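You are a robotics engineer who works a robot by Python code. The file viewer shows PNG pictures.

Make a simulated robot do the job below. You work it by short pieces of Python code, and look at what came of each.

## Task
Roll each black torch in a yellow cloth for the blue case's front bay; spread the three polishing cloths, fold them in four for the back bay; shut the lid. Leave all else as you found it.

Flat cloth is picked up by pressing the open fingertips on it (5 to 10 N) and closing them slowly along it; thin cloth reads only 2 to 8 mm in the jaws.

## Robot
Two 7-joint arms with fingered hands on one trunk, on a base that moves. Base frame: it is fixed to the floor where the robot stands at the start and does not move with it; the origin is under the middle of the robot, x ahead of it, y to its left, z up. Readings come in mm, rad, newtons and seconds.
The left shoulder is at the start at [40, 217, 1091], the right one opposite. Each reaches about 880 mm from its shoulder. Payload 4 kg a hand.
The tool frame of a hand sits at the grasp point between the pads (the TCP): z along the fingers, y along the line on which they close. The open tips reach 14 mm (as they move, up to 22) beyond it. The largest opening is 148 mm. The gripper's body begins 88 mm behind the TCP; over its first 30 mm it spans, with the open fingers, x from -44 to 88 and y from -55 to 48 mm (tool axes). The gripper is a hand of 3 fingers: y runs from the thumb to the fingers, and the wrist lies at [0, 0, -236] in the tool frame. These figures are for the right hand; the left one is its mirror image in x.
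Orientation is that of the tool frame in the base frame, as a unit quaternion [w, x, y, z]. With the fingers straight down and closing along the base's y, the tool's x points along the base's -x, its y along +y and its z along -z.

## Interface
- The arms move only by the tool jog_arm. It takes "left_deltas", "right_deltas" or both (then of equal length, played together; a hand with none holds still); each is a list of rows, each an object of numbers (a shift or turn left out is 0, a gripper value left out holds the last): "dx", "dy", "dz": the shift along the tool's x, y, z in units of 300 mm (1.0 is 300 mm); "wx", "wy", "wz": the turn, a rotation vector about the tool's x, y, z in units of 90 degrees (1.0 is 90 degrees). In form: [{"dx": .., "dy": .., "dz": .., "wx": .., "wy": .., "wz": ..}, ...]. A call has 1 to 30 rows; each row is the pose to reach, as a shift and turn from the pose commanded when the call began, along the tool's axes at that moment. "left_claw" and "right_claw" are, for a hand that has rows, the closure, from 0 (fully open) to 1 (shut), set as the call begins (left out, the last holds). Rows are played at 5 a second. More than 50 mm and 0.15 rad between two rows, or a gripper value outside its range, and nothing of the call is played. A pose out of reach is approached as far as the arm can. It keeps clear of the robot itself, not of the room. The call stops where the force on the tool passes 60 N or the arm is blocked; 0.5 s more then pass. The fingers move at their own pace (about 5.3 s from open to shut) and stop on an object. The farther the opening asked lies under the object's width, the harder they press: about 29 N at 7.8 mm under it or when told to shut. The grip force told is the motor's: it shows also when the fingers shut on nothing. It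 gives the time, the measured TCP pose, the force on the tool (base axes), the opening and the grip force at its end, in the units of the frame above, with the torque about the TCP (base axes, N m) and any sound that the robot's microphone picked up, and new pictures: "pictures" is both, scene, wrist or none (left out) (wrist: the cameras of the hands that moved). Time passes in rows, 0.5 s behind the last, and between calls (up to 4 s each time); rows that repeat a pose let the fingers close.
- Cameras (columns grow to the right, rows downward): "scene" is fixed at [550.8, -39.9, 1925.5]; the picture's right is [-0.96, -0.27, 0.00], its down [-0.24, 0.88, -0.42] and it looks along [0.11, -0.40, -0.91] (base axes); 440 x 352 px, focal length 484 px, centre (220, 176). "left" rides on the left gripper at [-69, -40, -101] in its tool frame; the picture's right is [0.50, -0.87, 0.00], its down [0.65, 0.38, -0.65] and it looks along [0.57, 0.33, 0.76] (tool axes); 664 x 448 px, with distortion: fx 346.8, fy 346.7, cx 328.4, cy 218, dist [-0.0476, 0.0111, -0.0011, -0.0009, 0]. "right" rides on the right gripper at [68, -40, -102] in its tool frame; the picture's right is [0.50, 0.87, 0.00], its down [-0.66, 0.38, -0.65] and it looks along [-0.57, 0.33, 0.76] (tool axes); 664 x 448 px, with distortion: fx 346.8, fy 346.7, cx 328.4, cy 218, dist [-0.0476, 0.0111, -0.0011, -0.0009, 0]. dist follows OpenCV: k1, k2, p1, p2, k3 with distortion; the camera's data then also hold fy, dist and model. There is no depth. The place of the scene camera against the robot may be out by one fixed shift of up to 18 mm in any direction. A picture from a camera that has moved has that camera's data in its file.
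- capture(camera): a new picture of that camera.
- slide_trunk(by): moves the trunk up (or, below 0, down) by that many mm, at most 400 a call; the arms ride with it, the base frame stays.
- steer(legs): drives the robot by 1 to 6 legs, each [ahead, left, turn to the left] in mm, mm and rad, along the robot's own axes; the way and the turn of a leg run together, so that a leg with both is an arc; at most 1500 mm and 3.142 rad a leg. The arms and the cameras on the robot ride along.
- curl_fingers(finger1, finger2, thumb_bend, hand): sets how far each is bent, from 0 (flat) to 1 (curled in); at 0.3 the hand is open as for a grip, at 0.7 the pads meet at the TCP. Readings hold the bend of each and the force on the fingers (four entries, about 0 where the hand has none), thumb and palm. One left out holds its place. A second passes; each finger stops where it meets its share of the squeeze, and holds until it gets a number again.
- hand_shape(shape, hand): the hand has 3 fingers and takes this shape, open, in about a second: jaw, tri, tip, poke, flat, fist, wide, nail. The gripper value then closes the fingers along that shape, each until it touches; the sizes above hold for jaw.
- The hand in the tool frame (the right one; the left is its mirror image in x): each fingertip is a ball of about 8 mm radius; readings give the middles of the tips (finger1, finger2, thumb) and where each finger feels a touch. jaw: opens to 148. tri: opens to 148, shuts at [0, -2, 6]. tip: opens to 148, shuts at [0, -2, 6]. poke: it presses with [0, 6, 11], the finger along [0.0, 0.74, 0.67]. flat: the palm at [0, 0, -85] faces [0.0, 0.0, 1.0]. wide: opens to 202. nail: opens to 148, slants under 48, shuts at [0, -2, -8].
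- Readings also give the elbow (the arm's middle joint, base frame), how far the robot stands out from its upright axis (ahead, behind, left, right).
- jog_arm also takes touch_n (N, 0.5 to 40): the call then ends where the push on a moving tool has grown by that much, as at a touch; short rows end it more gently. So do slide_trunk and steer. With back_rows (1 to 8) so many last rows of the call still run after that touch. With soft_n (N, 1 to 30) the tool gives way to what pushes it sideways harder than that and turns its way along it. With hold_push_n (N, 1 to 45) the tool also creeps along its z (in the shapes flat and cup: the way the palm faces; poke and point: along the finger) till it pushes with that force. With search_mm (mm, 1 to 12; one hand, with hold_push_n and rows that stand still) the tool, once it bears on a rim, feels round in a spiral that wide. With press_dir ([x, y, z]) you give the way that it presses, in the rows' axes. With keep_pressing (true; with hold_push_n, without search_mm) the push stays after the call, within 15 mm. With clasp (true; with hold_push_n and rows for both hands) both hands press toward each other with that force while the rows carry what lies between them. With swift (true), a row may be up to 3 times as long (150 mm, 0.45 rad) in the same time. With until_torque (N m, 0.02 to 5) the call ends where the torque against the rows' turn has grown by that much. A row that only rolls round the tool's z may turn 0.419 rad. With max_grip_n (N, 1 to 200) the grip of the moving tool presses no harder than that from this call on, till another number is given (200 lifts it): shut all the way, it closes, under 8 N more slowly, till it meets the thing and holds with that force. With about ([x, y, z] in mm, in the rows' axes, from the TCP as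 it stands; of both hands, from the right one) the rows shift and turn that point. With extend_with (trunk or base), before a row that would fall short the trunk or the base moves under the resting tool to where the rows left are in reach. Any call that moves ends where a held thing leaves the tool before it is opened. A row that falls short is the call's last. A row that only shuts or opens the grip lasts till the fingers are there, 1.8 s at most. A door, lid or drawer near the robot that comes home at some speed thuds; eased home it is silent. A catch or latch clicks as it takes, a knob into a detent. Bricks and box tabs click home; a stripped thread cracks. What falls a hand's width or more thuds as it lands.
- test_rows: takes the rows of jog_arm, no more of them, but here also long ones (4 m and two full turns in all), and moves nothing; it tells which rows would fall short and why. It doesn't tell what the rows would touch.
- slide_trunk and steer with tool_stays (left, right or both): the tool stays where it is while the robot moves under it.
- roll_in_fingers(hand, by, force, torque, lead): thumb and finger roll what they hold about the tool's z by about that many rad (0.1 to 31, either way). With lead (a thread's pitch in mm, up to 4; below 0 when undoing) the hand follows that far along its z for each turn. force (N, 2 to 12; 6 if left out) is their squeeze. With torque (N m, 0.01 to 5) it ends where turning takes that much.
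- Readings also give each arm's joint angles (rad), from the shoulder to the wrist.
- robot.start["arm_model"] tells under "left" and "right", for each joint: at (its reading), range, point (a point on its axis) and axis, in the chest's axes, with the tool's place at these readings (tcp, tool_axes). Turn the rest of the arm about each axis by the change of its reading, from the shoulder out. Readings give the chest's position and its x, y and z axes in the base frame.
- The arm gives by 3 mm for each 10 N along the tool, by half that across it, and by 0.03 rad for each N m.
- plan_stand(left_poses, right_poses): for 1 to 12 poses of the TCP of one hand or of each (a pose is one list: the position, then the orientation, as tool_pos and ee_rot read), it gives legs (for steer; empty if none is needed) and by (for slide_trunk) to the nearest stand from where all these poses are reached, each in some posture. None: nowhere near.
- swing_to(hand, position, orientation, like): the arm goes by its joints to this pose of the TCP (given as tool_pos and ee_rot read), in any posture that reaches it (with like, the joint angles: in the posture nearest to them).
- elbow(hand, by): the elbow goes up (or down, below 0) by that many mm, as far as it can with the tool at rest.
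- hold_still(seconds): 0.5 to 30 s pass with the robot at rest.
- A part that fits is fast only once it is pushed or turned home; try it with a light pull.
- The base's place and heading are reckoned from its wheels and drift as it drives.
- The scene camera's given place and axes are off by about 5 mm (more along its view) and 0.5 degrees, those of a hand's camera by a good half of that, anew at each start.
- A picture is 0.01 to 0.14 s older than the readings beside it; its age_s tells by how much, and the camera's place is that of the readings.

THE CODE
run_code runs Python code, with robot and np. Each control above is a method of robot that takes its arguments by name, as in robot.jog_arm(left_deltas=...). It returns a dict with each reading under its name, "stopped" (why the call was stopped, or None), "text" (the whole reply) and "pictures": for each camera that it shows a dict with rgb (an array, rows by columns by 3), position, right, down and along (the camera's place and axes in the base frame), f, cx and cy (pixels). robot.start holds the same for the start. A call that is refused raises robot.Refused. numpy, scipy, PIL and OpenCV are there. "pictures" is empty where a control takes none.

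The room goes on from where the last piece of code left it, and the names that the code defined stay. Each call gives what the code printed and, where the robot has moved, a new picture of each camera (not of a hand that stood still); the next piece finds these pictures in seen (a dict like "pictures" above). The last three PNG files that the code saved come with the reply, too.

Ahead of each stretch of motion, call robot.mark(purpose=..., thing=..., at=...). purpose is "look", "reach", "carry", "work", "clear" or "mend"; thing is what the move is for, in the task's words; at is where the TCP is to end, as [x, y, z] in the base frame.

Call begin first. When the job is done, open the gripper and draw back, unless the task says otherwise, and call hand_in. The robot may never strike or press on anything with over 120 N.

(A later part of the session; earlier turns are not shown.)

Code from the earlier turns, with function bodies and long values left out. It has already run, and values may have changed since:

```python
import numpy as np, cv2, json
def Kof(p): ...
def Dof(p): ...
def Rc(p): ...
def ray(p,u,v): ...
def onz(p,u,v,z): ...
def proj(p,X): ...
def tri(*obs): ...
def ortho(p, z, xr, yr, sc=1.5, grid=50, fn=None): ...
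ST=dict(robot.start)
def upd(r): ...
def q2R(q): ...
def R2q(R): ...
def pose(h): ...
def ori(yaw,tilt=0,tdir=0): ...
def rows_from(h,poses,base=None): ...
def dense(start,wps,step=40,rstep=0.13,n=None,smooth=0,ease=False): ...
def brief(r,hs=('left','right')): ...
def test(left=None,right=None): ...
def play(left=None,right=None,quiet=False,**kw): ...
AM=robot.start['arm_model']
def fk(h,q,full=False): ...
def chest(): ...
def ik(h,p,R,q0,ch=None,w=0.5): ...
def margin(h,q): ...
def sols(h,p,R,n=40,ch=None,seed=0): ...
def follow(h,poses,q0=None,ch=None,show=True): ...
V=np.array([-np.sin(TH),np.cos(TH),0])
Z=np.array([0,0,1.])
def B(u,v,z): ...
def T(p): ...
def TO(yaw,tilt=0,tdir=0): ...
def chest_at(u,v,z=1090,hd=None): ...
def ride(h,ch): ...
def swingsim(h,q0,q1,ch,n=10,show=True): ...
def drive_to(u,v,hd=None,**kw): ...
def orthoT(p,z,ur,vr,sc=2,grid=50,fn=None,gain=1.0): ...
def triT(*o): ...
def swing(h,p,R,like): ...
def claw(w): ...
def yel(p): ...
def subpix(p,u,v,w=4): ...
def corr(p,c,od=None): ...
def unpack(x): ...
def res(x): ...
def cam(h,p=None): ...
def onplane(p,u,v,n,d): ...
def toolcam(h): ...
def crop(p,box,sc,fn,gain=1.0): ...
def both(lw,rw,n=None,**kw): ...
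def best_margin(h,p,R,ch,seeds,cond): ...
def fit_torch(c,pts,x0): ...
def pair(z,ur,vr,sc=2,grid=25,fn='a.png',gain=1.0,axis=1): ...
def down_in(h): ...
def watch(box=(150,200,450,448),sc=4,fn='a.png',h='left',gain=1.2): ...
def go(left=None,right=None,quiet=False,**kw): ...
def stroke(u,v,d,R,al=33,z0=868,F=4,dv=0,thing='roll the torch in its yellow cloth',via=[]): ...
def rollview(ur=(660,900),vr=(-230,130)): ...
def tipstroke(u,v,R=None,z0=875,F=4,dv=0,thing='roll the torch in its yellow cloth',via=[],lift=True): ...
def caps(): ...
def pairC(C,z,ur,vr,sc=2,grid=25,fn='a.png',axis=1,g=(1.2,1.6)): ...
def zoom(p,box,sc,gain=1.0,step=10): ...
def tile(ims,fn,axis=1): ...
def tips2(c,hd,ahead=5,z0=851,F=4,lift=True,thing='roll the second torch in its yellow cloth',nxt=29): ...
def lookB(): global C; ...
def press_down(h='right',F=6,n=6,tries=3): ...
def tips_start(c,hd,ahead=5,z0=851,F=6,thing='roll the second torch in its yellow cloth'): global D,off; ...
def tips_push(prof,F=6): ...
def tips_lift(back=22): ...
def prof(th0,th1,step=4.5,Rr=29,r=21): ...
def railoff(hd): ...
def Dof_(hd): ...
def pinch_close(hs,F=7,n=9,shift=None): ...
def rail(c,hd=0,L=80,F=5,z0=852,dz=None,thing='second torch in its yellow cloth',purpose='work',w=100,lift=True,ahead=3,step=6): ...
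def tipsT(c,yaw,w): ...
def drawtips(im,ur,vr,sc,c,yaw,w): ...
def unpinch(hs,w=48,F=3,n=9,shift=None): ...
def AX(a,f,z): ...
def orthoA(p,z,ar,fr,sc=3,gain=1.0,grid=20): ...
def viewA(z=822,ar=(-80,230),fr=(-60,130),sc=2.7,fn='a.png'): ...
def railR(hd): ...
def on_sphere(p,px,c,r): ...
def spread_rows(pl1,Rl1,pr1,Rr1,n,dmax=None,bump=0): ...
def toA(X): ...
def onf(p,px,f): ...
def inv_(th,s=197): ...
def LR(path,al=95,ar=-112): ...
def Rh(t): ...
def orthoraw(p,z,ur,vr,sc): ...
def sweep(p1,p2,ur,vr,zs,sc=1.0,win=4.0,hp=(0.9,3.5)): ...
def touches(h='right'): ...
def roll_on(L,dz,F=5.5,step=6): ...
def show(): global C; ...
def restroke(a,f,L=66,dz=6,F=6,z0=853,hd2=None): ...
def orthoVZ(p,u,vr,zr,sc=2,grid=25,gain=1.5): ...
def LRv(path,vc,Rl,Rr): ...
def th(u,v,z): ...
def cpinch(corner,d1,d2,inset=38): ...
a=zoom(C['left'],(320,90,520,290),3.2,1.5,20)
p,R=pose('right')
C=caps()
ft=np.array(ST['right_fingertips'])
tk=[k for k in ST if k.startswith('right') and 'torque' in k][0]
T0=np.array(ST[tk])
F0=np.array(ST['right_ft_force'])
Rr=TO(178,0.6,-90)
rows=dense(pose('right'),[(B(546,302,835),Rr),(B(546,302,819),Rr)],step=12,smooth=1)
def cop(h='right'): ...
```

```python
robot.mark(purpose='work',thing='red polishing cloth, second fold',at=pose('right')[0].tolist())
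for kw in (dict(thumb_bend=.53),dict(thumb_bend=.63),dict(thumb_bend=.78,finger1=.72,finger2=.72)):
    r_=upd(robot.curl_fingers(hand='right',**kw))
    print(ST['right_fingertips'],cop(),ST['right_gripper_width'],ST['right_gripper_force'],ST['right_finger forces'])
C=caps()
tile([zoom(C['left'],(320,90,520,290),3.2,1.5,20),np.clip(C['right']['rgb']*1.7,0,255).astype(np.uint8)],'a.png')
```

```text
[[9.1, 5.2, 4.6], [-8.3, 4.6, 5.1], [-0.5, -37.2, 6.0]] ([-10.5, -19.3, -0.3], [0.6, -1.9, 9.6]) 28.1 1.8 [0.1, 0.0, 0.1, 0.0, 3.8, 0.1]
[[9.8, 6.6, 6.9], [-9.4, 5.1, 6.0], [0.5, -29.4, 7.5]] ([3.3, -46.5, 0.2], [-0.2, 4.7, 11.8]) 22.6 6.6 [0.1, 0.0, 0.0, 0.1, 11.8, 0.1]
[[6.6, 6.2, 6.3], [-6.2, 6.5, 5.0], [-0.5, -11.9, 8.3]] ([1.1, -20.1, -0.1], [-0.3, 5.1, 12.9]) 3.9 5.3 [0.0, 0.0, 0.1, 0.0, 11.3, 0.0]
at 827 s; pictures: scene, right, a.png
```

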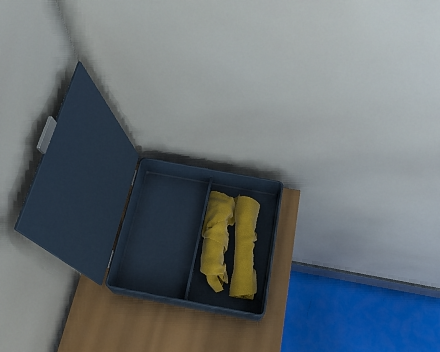

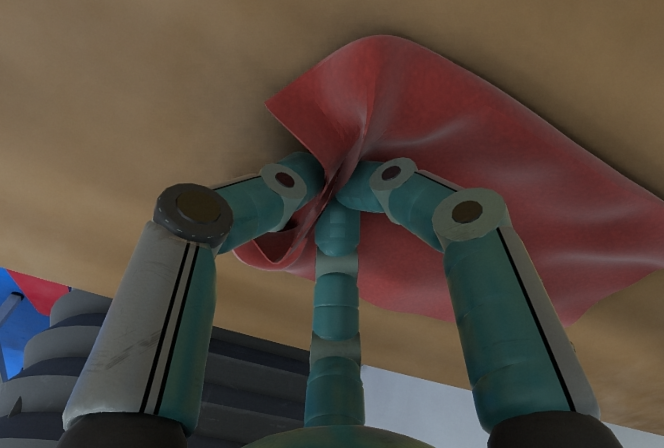

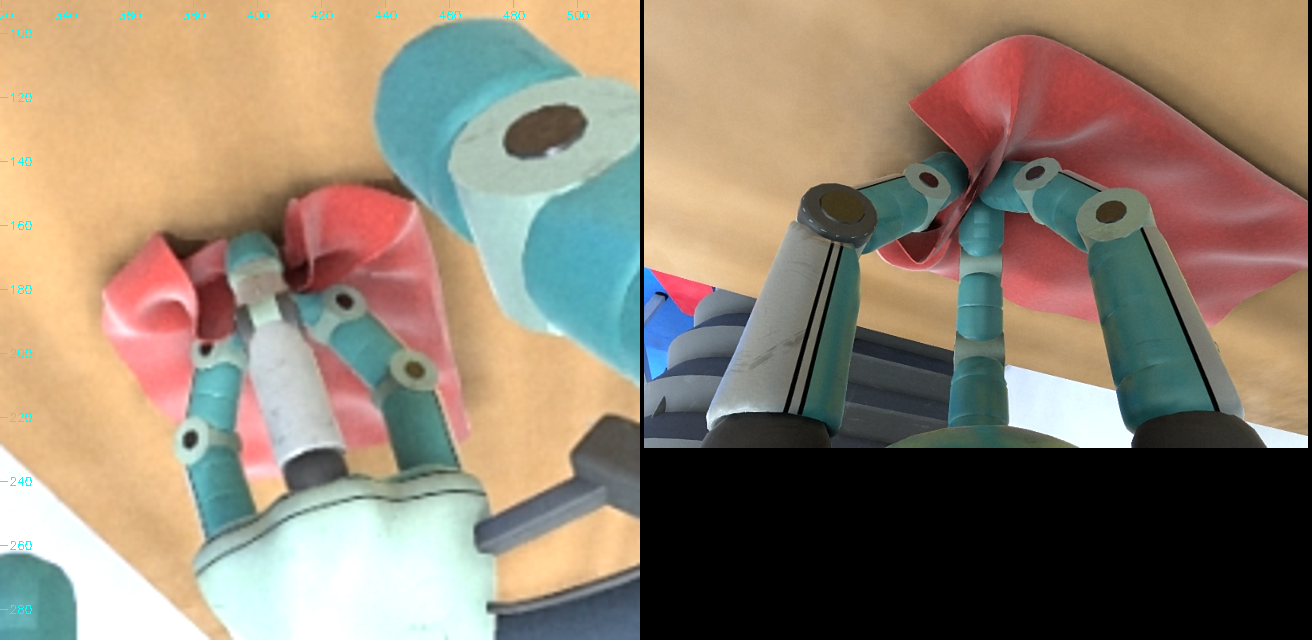

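```python
p,R=pose('right')
rows=dense((p,R),[(p+Z*10,R),(p+Z*55-V*10,R)],step=9,smooth=1)
go(right=rows,quiet=True);print(ST['right_gripper_width'],ST['right_gripper_force'],ST['right_fingertips'],ST['right_finger forces'])
C=caps()
tile([zoom(C['left'],(320,110,520,310),3.2,1.5,20),np.clip(C['right']['rgb']*1.7,0,255).astype(np.uint8)],'a.png')
```

```text
3.6 0.2 [[7.7, 8.2, 6.2], [-6.0, 8.2, 5.3], [0.0, -9.7, 7.5]] [0.0, 0.0, 0.0, 0.0, 0.0, 0.1]
at 829 s; pictures: scene, right, a.png
```

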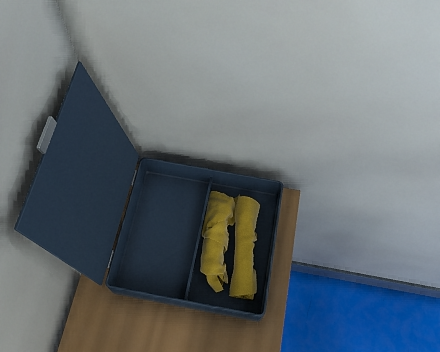

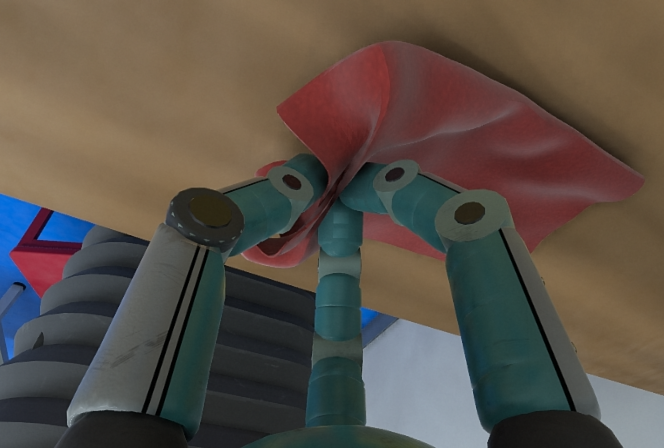

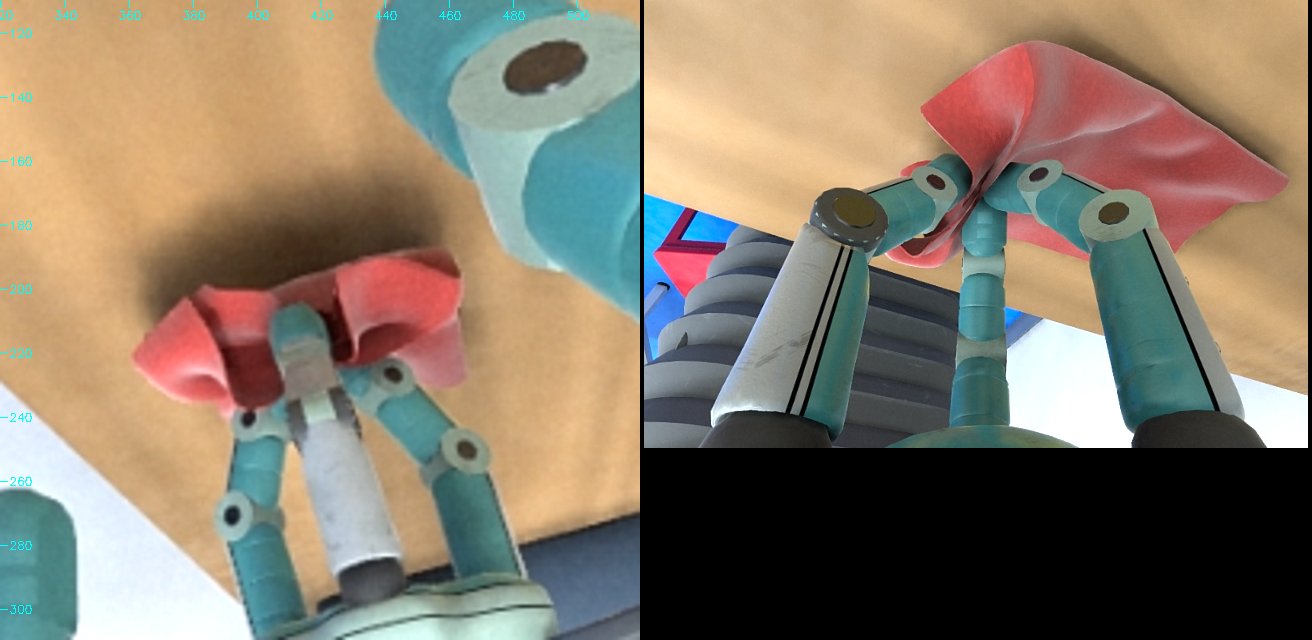

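```python
p,R=pose('right')
rw=[(B(548,240,950),R),(B(560,190,1020),TO(165)),(B(600,170,1060),TO(120,10,0)),(B(620,160,1075),TO(92,15,0))]
r=dense((p,R),rw,step=16,rstep=0.1,smooth=2,ease=True)
l=dense(pose('left'),[(B(520,470,960),TO(105,35,-80))],n=len(r))
if 'every row' in test(l,r)['text']:
    robot.mark(purpose='carry',thing='red polishing cloth, folded strip',at=B(745,-315,822).tolist())
    go(l,r,quiet=True);print(ST['right_gripper_width'],ST['right_fingertips'])
    C=caps()
    tile([np.clip(C['left']['rgb']*1.3,0,255).astype(np.uint8),np.clip(C['right']['rgb']*1.7,0,255).astype(np.uint8)],'a.png')
```

```text
every row is in reach
left fingertips at the last pose, as now bent (base frame): [[441.0, 536.0, 930.0], [467.0, 466.0, 982.0], [529.0, 526.0, 953.0]]
right fingertips at the last pose, as now bent (base frame): [[598.0, 203.0, 1066.0], [597.0, 216.0, 1066.0], [615.0, 212.0, 1069.0]]
3.9 [[7.8, 7.0, 6.1], [-5.3, 8.1, 5.2], [-0.8, -9.2, 8.1]]
at 835 s; pictures: scene, right, left, a.png
```

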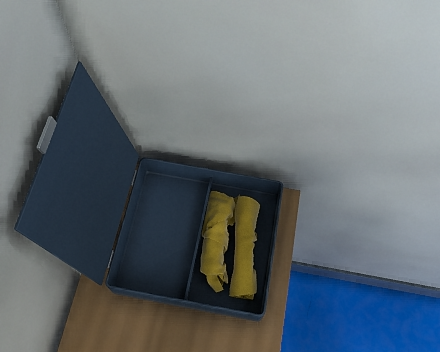

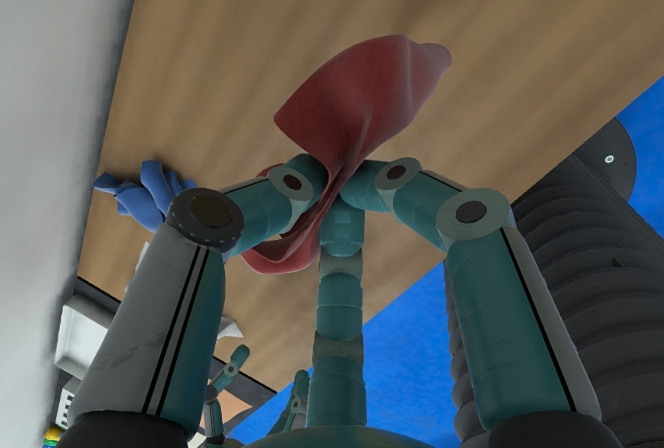

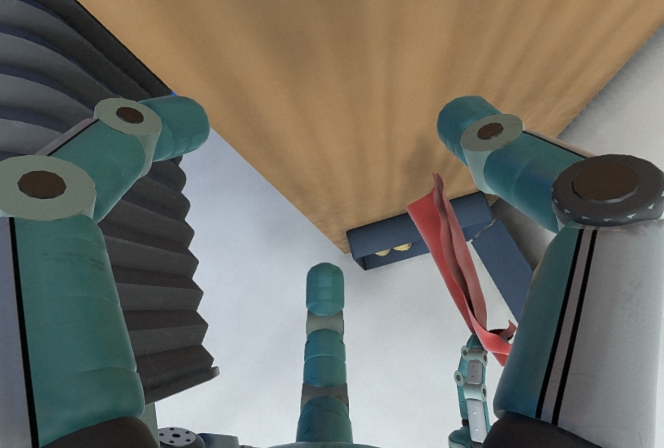

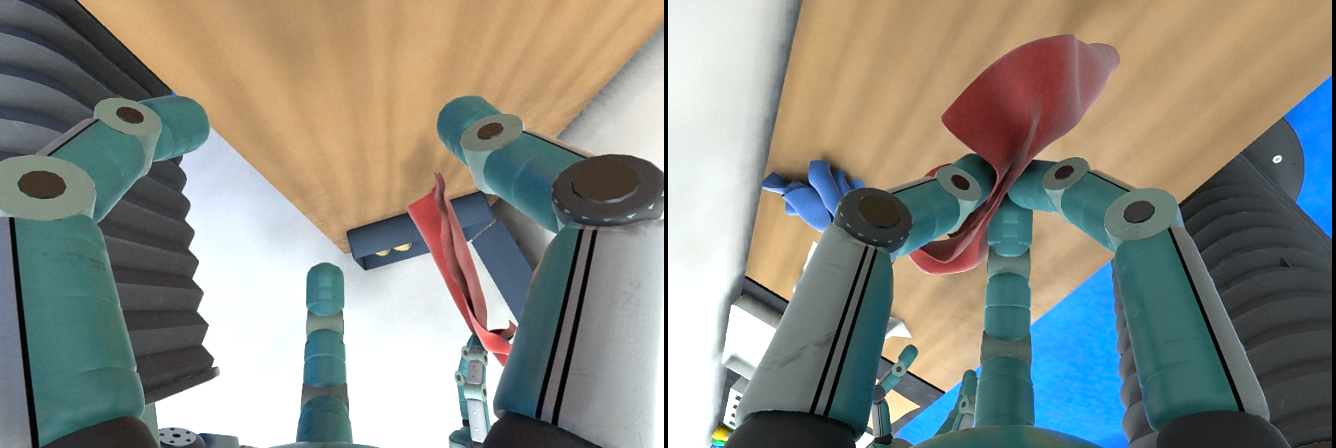

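```python
print(T(C['left']['position']),T(pose('right')[0]))
for px in [(437,173),(408,207),(514,327),(503,365)]:
    o,d=ray(C['left'],*px);print(px,[T(o+d*((v-T(o)[1])/(d@V))).tolist() for v in(220,205,115,100)])
print(triT((C['left'],408,207),(C['right'],448,50)))
tile([zoom(C['left'],(380,160,540,380),3.2,1.4,20),zoom(C['right'],(220,10,480,300),2.4,1.8,20)],'a.png')
```

```text
[ 534.3  588.7 1001.9] [ 619.7  158.5 1074.3]
(437, 173) [[619.8487792165542, 219.99999999999994, 881.0195479544257], [623.3312540311452, 205.0, 876.1032250258854], [644.2261029186911, 114.99999999999997, 846.6052874546435], [647.708577733282, 99.99999999999999, 841.6889645261033]]
(408, 207) [[578.4890805305531, 220.0, 908.3044138136271], [580.2887451926142, 204.99999999999997, 904.4982355606286], [591.086733164981, 114.99999999999996, 881.6611660426379], [592.886397827042, 100.00000000000006, 877.8549877896395]]
(514, 327) [[637.9655932887774, 220.0, 1052.3588368118376], [642.1851904621093, 205.00000000000003, 1054.4138290518504], [667.5027735020998, 115.00000000000001, 1066.7437824919266], [671.7223706754315, 100.00000000000001, 1068.7987747319391]]
(503, 365) [[616.1954795100175, 220.0, 1082.4773263275129], [619.5293118046745, 205.0, 1085.7577554431814], [639.532305572617, 114.99999999999997, 1105.440330137193], [642.866137867274, 99.99999999999999, 1108.7207592528616]]
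(array([593.6, 103.6, 878.6]), [1.1, 1.1])
at 835 s; pictures: a.png
```

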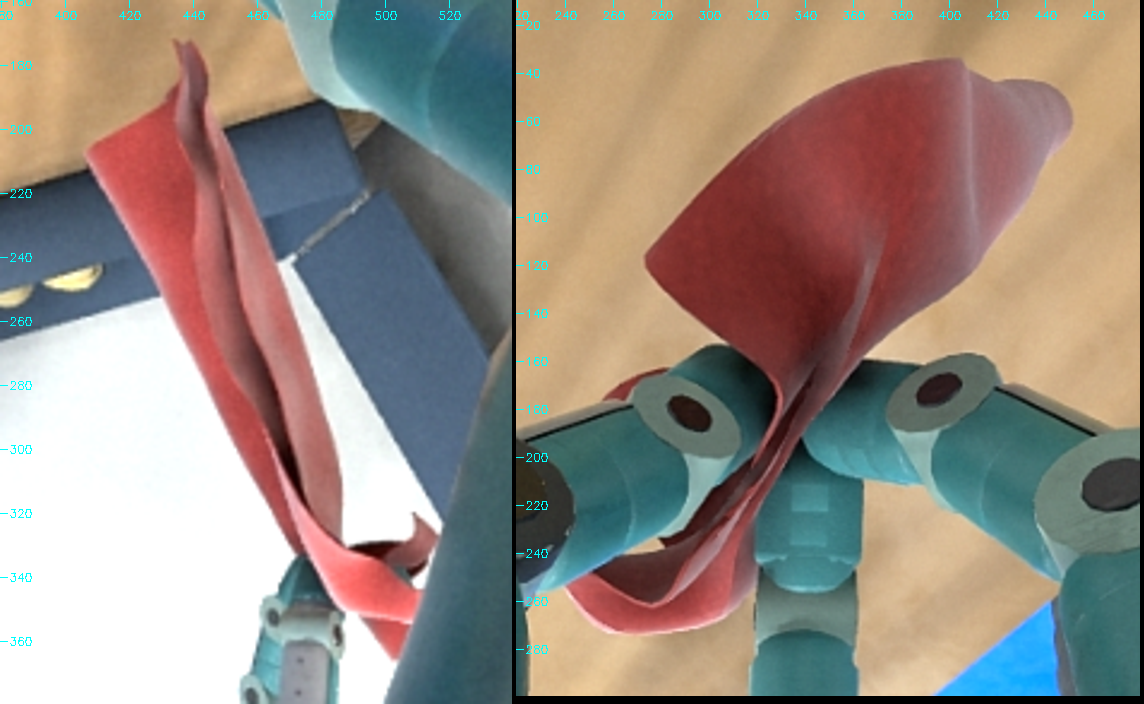

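```python
print(T(ST['right_elbow']))
robot.mark(purpose='carry',thing='red polishing cloth, folded strip',at=B(745,-318,822).tolist())
drive_to(98,62)
Rb=TO(102,20,0)
rw=[(B(680,-170,1085),TO(98,18,0)),(B(760,-300,1082),Rb),(B(795,-318,1035),Rb)]
r=dense(pose('right'),rw,step=16,smooth=2,ease=True)
if 'every row' in test(right=r)['text']:
    go(right=r)
    C=caps();Sn=robot.capture(camera='scene')['pictures']['scene']
    tile([orthoT(C['right'],871,(600,860),(-480,-220),2.2,25,None,1.8),orthoT(Sn,804,(600,860),(-480,-220),2.2,25,None,1.6)],'a.png')
```

```text
[ 430.5  -94.9 1303. ]
t 837.2 stopped None
left pos [494.8 284.5 960.7] z [0.14, -0.55, -0.82] y [-0.95, -0.32, 0.05] F [-0.2, -0.5, -0.1] w 89.7 gf 0.1 ff [0.0, 0.0, 0.1, 0.0, 0.1, 0.0] q [1.452, 1.133, -1.415, 2.162, -1.7, 1.262, 0.88] elb [268.0, 621.0, 1138.0]
right pos [ 620.7  -17.4 1074. ] z [0.26, 0.02, -0.96] y [-0.96, -0.11, -0.26] F [0.1, 0.1, -0.6] w 3.9 gf 0.1 ff [0.0, 0.0, 0.1, 0.1, 0.0, 0.1] q [2.059, 0.552, -1.773, 1.824, 2.264, -1.731, -1.401] elb [454.0, -284.0, 1303.0]
robot [92.2, 72.3, 0.078] [98.  64.2  0. ] [97.1, 69.9, 1154.0]
every row is in reach
right fingertips at the last pose, as now bent (base frame): [[817.0, -257.0, 1028.0], [812.0, -245.0, 1027.0], [830.0, -245.0, 1031.0]]
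t 843.3 stopped None
right pos [ 819.  -247.6 1035.4] z [0.34, 0.03, -0.94] y [-0.9, -0.29, -0.34] F [-0.4, -0.6, -0.8] w 3.9 gf 0.1 ff [0.0, 0.1, 0.0, 0.0, 0.1, 0.0] q [1.745, 0.674, -1.548, 0.937, 2.025, -1.695, -2.571] elb [466.0, -321.0, 1208.0]
  > right joints allow a turn about the tool's z of: [5.934, -0.349]
at 843 s; pictures: scene, right, left, a.png
```

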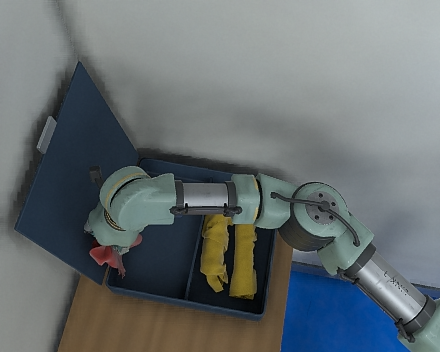

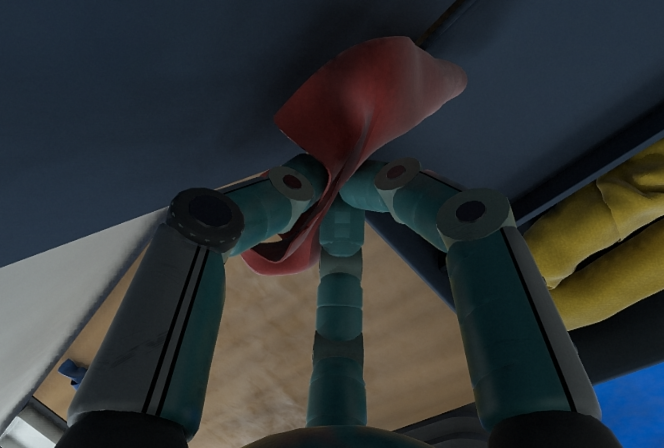

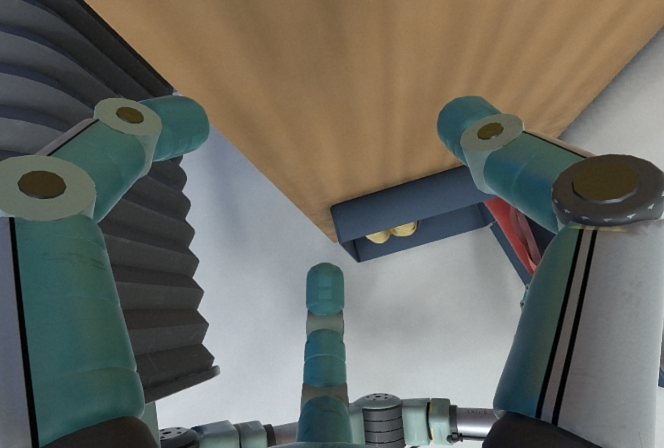

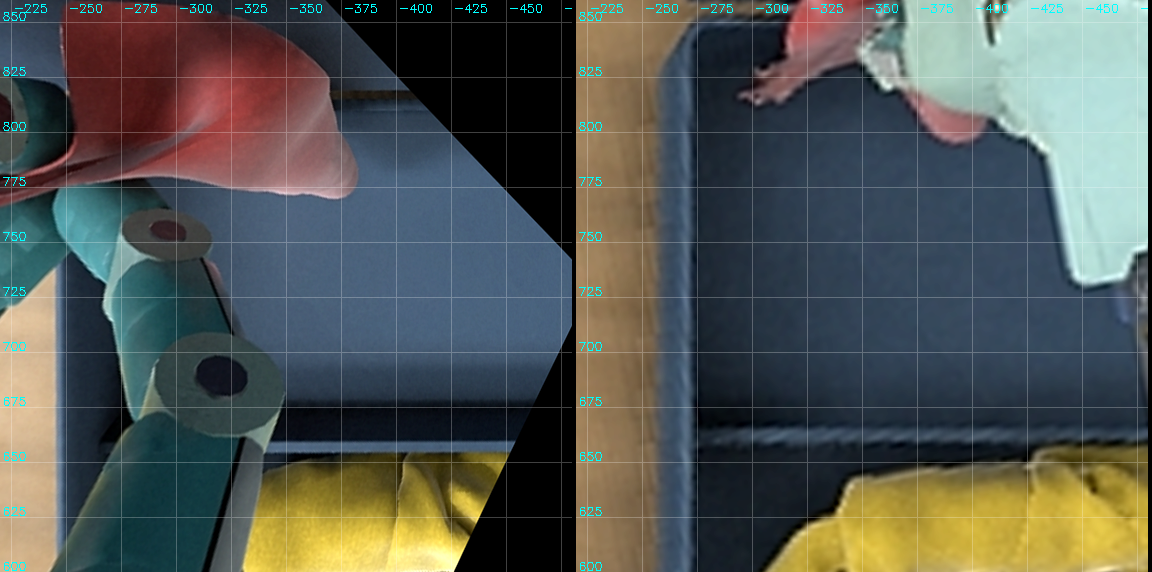

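```python
Rb=TO(100,20,0);VB=-307
rw=[(B(806,VB,1004),TO(106,20,0)),(B(792,VB,984),TO(104,20,0)),(B(712,VB,906),Rb),(B(694,VB,885),TO(96,20,0))]
r=dense(pose('right'),rw,step=10,smooth=2,ease=True)
if 'every row' in test(right=r)['text']:
    robot.mark(purpose='work',thing='red polishing cloth, second fold in the back bay',at=r[-1][0].tolist())
    go(right=r)
    C=caps();Sn=robot.capture(camera='scene')['pictures']['scene']
    tile([orthoT(C['right'],806,(600,860),(-440,-220),2.2,25,None,1.8),orthoT(Sn,806,(600,860),(-440,-220),2.2,25,None,1.6)],'a.png')
```

```text
every row is in reach
right fingertips at the last pose, as now bent (base frame): [[714.0, -256.0, 877.0], [710.0, -243.0, 877.0], [728.0, -245.0, 880.0]]
t 848.2 stopped None
right pos [ 716.5 -246.8  885.5] z [0.33, 0.03, -0.94] y [-0.93, -0.18, -0.33] F [0.1, -0.2, 0.0] w 3.9 gf 0.0 ff [0.0, 0.1, 0.0, 0.0, 0.0, 0.1] q [1.508, 0.977, -1.62, 1.585, 1.728, -1.407, -2.185] elb [402.0, -408.0, 1139.0]
  > right joints allow a turn about the tool's z of: [5.236, -0.698]
at 848 s; pictures: scene, right, a.png
```

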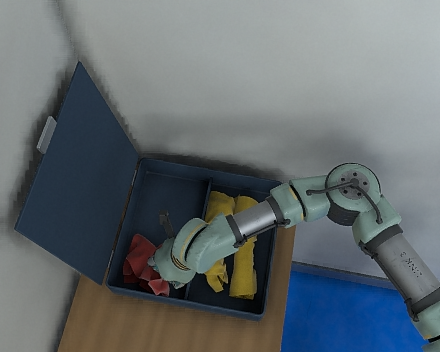

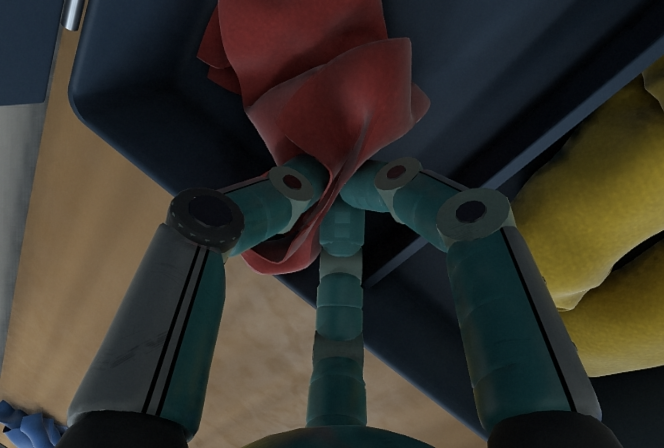

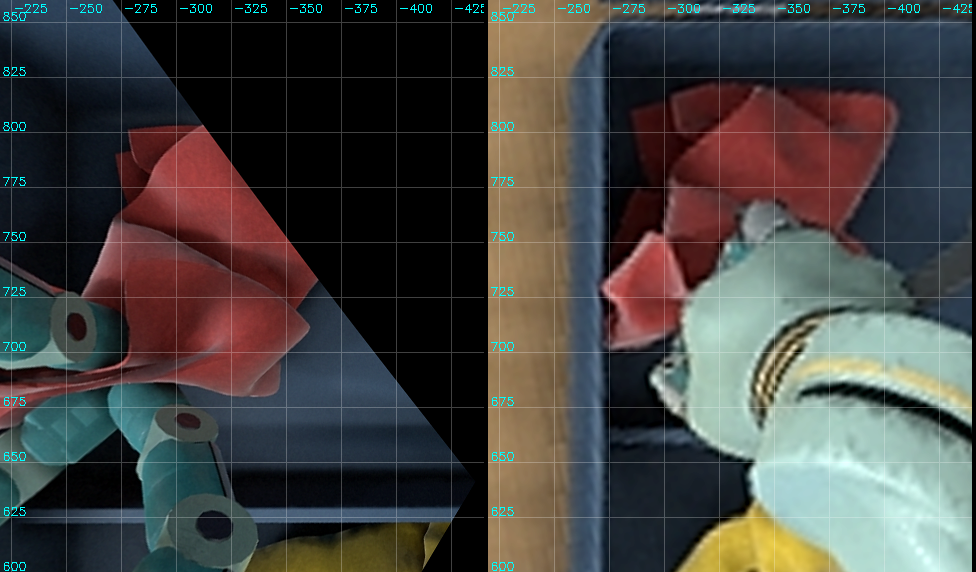

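```python
rw=[(B(698,-311,860),TO(90,18,0)),(B(718,-316,838),TO(85,15,0)),(B(738,-320,828),TO(83,12,0))]
r=dense(pose('right'),rw,step=8,smooth=2,ease=True)
if 'every row' in test(right=r)['text']:
    robot.mark(purpose='work',thing='red polishing cloth, second fold in the back bay',at=r[-1][0].tolist())
    go(right=r)
    C=caps();Sn=robot.capture(camera='scene')['pictures']['scene']
    tile([orthoT(C['right'],812,(600,860),(-440,-220),2.2,25,None,1.8),orthoT(Sn,812,(600,860),(-440,-220),2.2,25,None,1.6)],'a.png')
```

```text
every row is in reach
right fingertips at the last pose, as now bent (base frame): [[757.0, -264.0, 820.0], [757.0, -251.0, 821.0], [774.0, -256.0, 822.0]]
t 851.1 stopped None
right pos [ 762.9 -255.8  828.3] z [0.21, 0.02, -0.98] y [-0.98, 0.04, -0.21] F [-0.5, -0.4, 1.0] w 3.6 gf 0.0 ff [0.0, 0.0, 0.0, 0.1, 0.0, 0.0] q [1.417, 0.77, -1.602, 1.119, 1.859, -1.414, -2.246] elb [448.0, -350.0, 1111.0]
  > right joints allow a turn about the tool's z of: [5.585, -0.698]
at 851 s; pictures: scene, right, a.png
```

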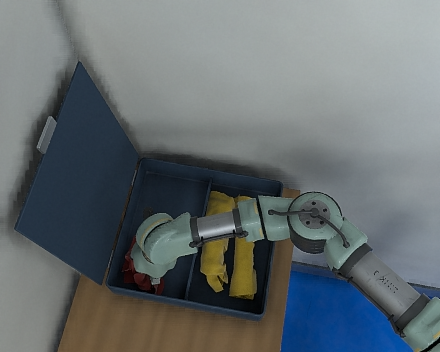

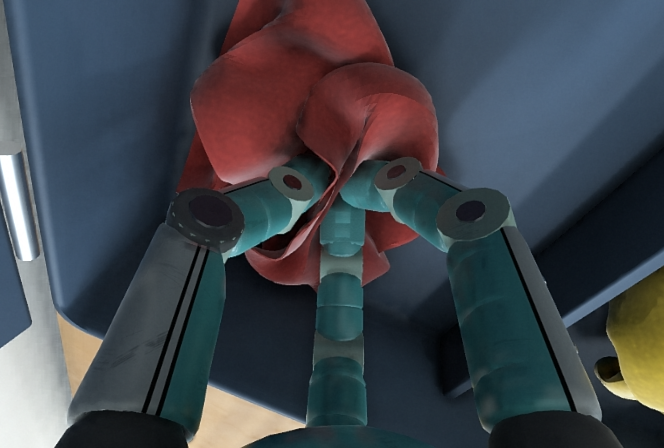

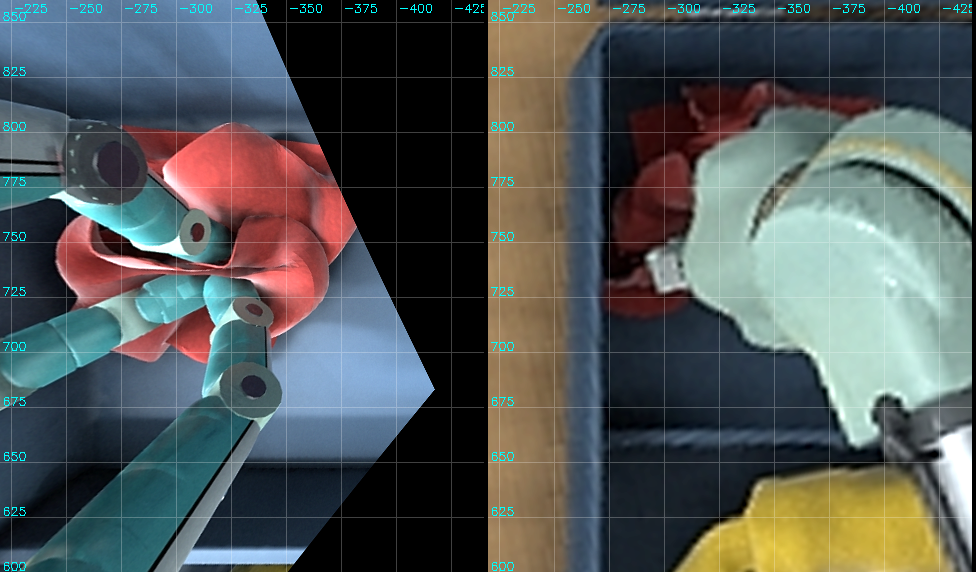

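```python
robot.mark(purpose='clear',thing='red polishing cloth, folded',at=B(720,-320,920).tolist())
r_=upd(robot.curl_fingers(finger1=.66,finger2=.66,thumb_bend=.5,hand='right'))
p,R=pose('right')
r=dense((p,R),[(p+Z*35,R),(B(735,-300,935),TO(90,12,0))],step=13,smooth=1)
go(right=r,quiet=True)
C=caps();Sn=robot.capture(camera='scene')['pictures']['scene']
tile([orthoT(C['right'],815,(640,840),(-430,-230),3.2,25,None,1.8),orthoT(Sn,815,(640,840),(-430,-230),3.2,25,None,1.6)],'a.png')
```

```text
resumed after: stopped in row 4 (right hand): the held thing left the tool; the commanded pose is now the measured one
at 855 s; pictures: scene, right, a.png
```

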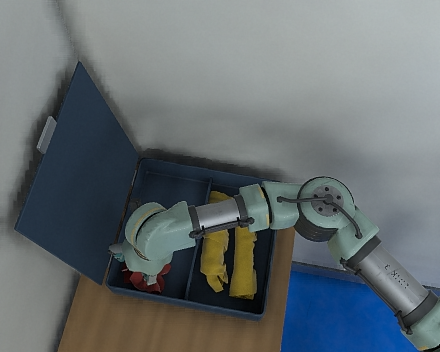

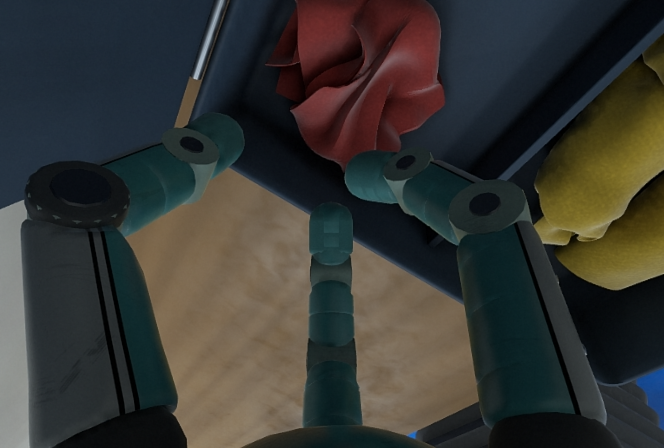

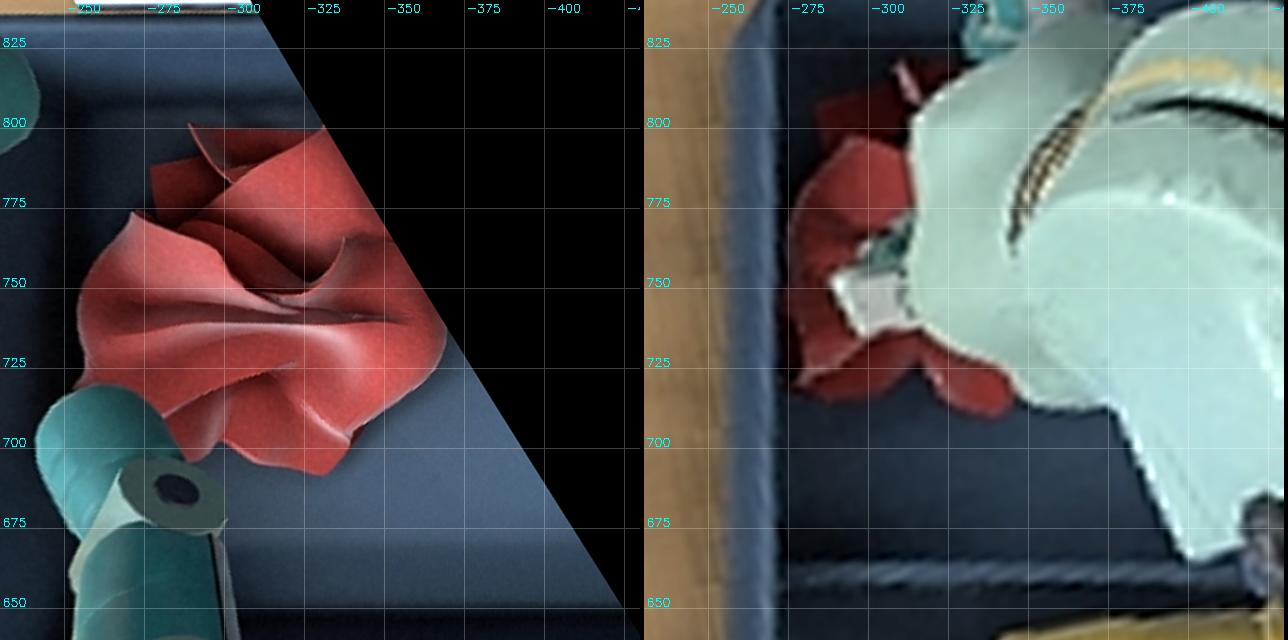

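```python
Rb=TO(86,12,0)
robot.mark(purpose='mend',thing='red polishing cloth, badly folded',at=B(740,-318,828).tolist())
r_=upd(robot.curl_fingers(finger1=.64,finger2=.64,thumb_bend=.57,hand='right'))
r=dense(pose('right'),[(B(733,-318,870),Rb),(B(738,-319,829),Rb)],step=13,smooth=1)
go(right=r,quiet=True)
r_=upd(robot.curl_fingers(thumb_bend=.78,finger1=.72,finger2=.72,hand='right'));print(ST['right_fingertips'],ST['right_gripper_width'],ST['right_ft_force'])
p,R=pose('right')
r=dense((p,R),[(B(728,-318,880),Rb),(B(745,-320,960),Rb),(B(750,-320,1040),TO(90,15,0))],step=14,smooth=2,ease=True)
go(right=r,quiet=True);print(ST['right_fingertips'],ST['right_gripper_width'])
C=caps()
tile([zoom(C['left'],(400,130,600,350),3.2,1.4,20),np.clip(C['right']['rgb']*1.5,0,255).astype(np.uint8)],'a.png')
```

```text
[[6.7, 9.2, 5.6], [-6.1, 8.1, 5.3], [0.0, -7.8, 4.8]] 3.1 [0.7, -0.7, 0.4]
[[6.7, 9.2, 5.6], [-6.4, 8.6, 4.9], [0.0, -7.8, 4.8]] 3.1
at 863 s; pictures: scene, right, a.png
```

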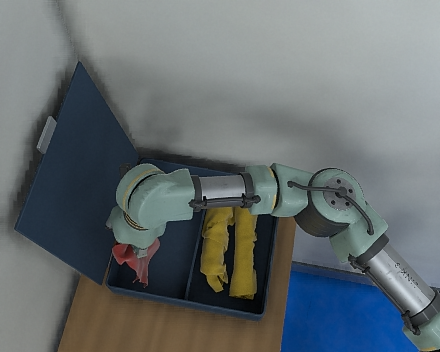

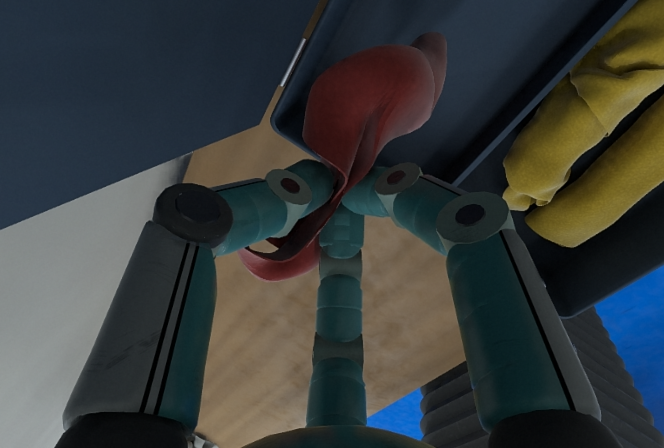

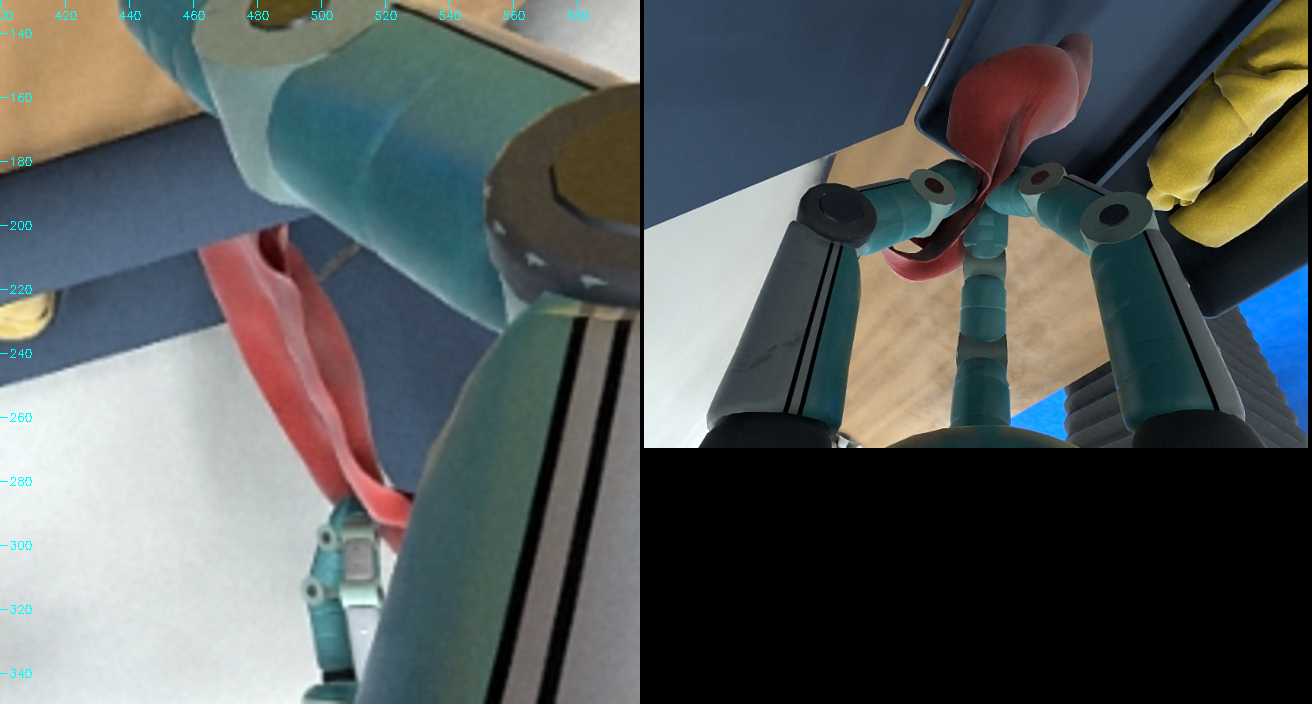

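```python
def tq(h,wps,step=60,rstep=0.3):
    rows=dense(pose(h),wps,step=step,rstep=rstep)
    t=robot.test_rows(**{h+'_deltas':rows_from(h,rows)})['text'].split('\n')[0];return t[:330]
for v in (-150,-80,0):
  for tilt in (35,45):
    wps=[(B(700,-200,1080),TO(70,15,0)),(B(560,v,1000),TO(0,20,0)),(B(450,v,900),TO(-90,tilt,0)),(B(408,v,806),TO(-90,tilt,0))]
    print(v,tilt,tq('right',wps))
print(ST['chest position'],AM['right']['point'])
```

```text
-150 35 right hand would fall short: row 10, 11, 12, 13, 14 (row 10: joint 4 at its end (1 is at the shoulder); short by 26.0 mm and 0.262 rad; the last pose is in reach with the trunk moved by 100.0 mm; with extend_with the robot looks for a place from which the rows are in reach)
-150 45 right hand would fall short: row 9, 10, 11, 12, 13, 14 (row 9: joint 4 at its end (1 is at the shoulder); short by 10.0 mm and 0.105 rad; no clear posture reaches the last pose from here; it does with the base -100.0 mm ahead and 0.0 to the left; it does with the tool turned by [0.297, -0.349, 0.262] rad about the base axes; wit
-80 35 right hand would fall short: row 10, 11, 12, 13, 14 (row 10: joint 4 at its end (1 is at the shoulder); short by 19.0 mm and 0.192 rad; the last pose is in reach with the trunk moved by 100.0 mm; with extend_with the robot looks for a place from which the rows are in reach)
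-80 45 right hand would fall short: row 9, 10, 11, 12, 13, 14 (row 9: joint 4 at its end (1 is at the shoulder); short by 6.0 mm and 0.052 rad; no clear posture reaches the last pose from here; it does with the base -100.0 mm ahead and 0.0 to the left; it does with the tool turned by [-0.367, -0.035, -0.367] rad about the base axes; wi
0 35 right hand would fall short: row 11, 12, 13, 14 (row 11: joint 4 at its end (1 is at the shoulder); short by 14.0 mm and 0.14 rad; the last pose is in reach with the trunk moved by 50.0 mm; with extend_with the robot looks for a place from which the rows are in reach)
0 45 right hand would fall short: row 10, 11, 12, 13, 14 (row 10: joint 4 at its end (1 is at the shoulder); short by 10.0 mm and 0.105 rad; no clear posture reaches the last pose from here; it does with the base -100.0 mm ahead and 0.0 to the left; it does with the tool turned by [-0.192, -0.017, -0.192] rad about the base axes; wit
[97.2, 70.8, 1154.0] [[36.0, -144.6, 1.2], [36.0, -214.8, 1.3], [59.7, -290.4, 77.0], [139.3, -450.9, 261.8], [216.0, -434.5, 313.4], [371.5, -351.8, 381.4], [372.1, -351.9, 326.4]]
at 864 s; pictures: scene
```

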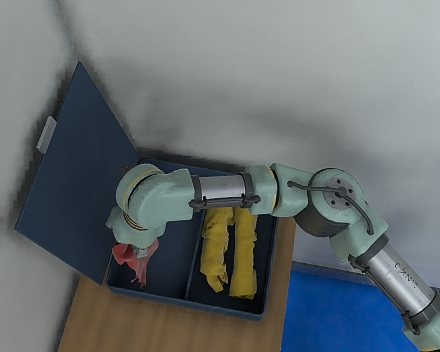

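```python
robot.mark(purpose='mend',thing='red polishing cloth, strip back to the table',at=B(560,-20,824).tolist())
r=dense(pose('right'),[(B(735,-300,1085),TO(90,12,0)),(B(620,-130,1080),TO(95,8,0))],step=18,smooth=2,ease=True)
if 'every row' in test(right=r)['text']:
    go(right=r,quiet=True)
    drive_to(-10,130)
    r=dense(pose('right'),[(B(440,-30,1030),TO(98,0,0)),(B(395,-20,992),TO(100,0,0))],step=14,smooth=2,ease=True)
    if 'every row' in test(right=r)['text']:
        go(right=r)
        C=caps()
        tile([np.clip(C['left']['rgb']*1.3,0,255).astype(np.uint8),np.clip(C['right']['rgb']*1.5,0,255).astype(np.uint8)],'a.png')
```

```text
every row is in reach
right fingertips at the last pose, as now bent (base frame): [[622.0, -84.0, 1072.0], [620.0, -72.0, 1073.0], [637.0, -75.0, 1076.0]]
t 870.4 stopped None
left pos [381.1 341.9 959.8] z [0.15, -0.55, -0.82] y [-0.94, -0.33, 0.05] F [-1.1, -0.7, 0.3] w 89.7 gf 0.1 ff [0.0, 0.0, 0.0, 0.0, 0.0, 0.1] q [1.445, 1.133, -1.407, 2.159, -1.702, 1.267, 0.878] elb [151.0, 676.0, 1137.0]
right pos [ 517.7  -19.7 1079.1] z [0.14, 0.01, -0.99] y [-0.97, -0.17, -0.14] F [0.6, -0.3, 0.2] w 3.1 gf 0.0 ff [0.1, 0.0, 0.1, 0.1, 0.1, 0.0] q [2.032, 0.653, -1.742, 1.707, 2.428, -1.897, -1.587] elb [334.0, -261.0, 1287.0]
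robot [-19.6, 124.0, 0.086] [ -9.  125.2   0. ] [-15.2, 124.3, 1153.6]
every row is in reach
right fingertips at the last pose, as now bent (base frame): [[387.0, 6.0, 986.0], [384.0, 17.0, 987.0], [402.0, 16.0, 987.0]]
t 873.5 stopped None
right pos [394.2  13.5 992.3] z [-0.0, 0.0, -1.0] y [-0.97, -0.26, -0.0] F [0.8, -0.3, 0.6] w 2.9 gf 0.1 ff [0.0, 0.0, 0.0, 0.0, 0.1, 0.0] q [1.932, 0.66, -1.772, 2.128, 2.356, -1.735, -1.356] elb [344.0, -262.0, 1257.0]
  > right joints allow a turn about the tool's z of: [4.887, -2.269]
at 874 s; pictures: scene, right, left, a.png
```

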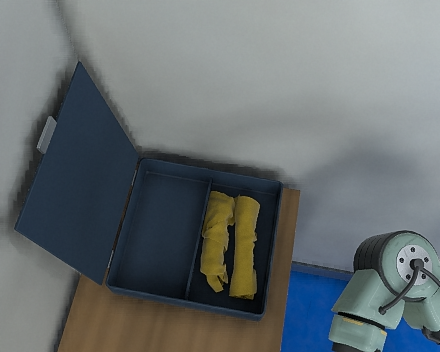

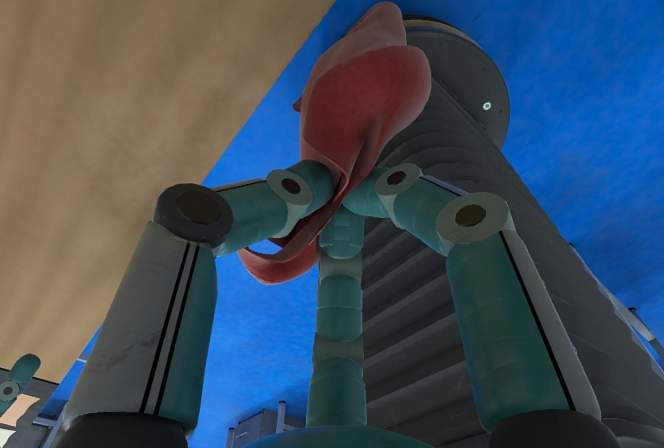

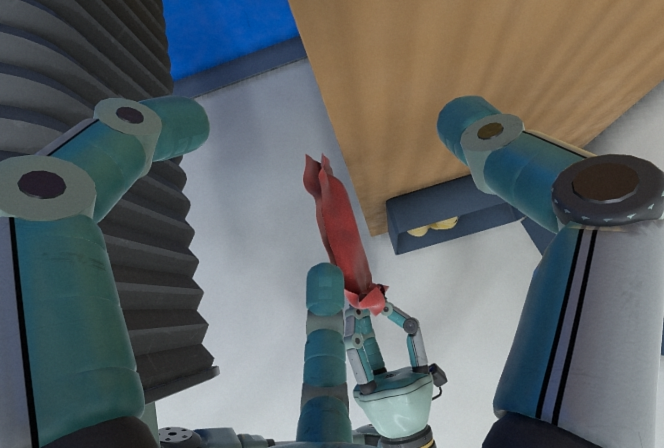

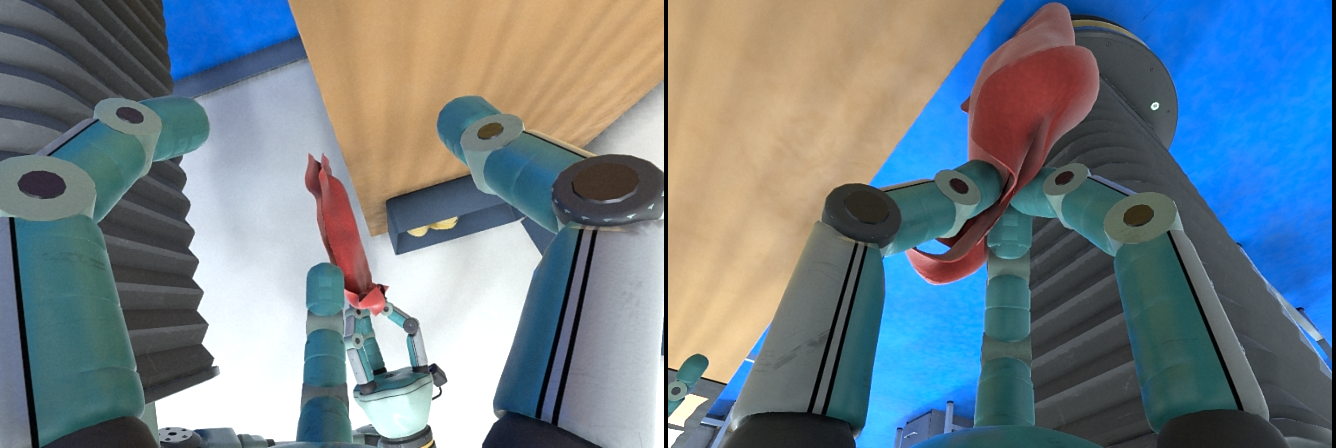

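```python
r=dense(pose('right'),[(B(398,-20,962),TO(100)),(B(445,-20,925),TO(98)),(B(515,-20,862),TO(94)),(B(556,-20,826),TO(92))],step=11,smooth=2,ease=True)
l=dense(pose('left'),[(B(430,190,900),TO(100,35,-85))],n=len(r))
if 'every row' in test(l,r)['text']:
    go(l,r,quiet=True)
    C=caps()
    tile([zoom(C['left'],(200,60,520,340),2,1.3,20),orthoT(C['right'],802,(360,640),(-130,90),2,25,None,1.6)],'a.png')
```

```text
every row is in reach
left fingertips at the last pose, as now bent (base frame): [[377.0, 253.0, 870.0], [398.0, 181.0, 922.0], [464.0, 235.0, 892.0]]
right fingertips at the last pose, as now bent (base frame): [[548.0, 20.0, 820.0], [546.0, 32.0, 820.0], [564.0, 28.0, 821.0]]
at 881 s; pictures: scene, right, left, a.png
```

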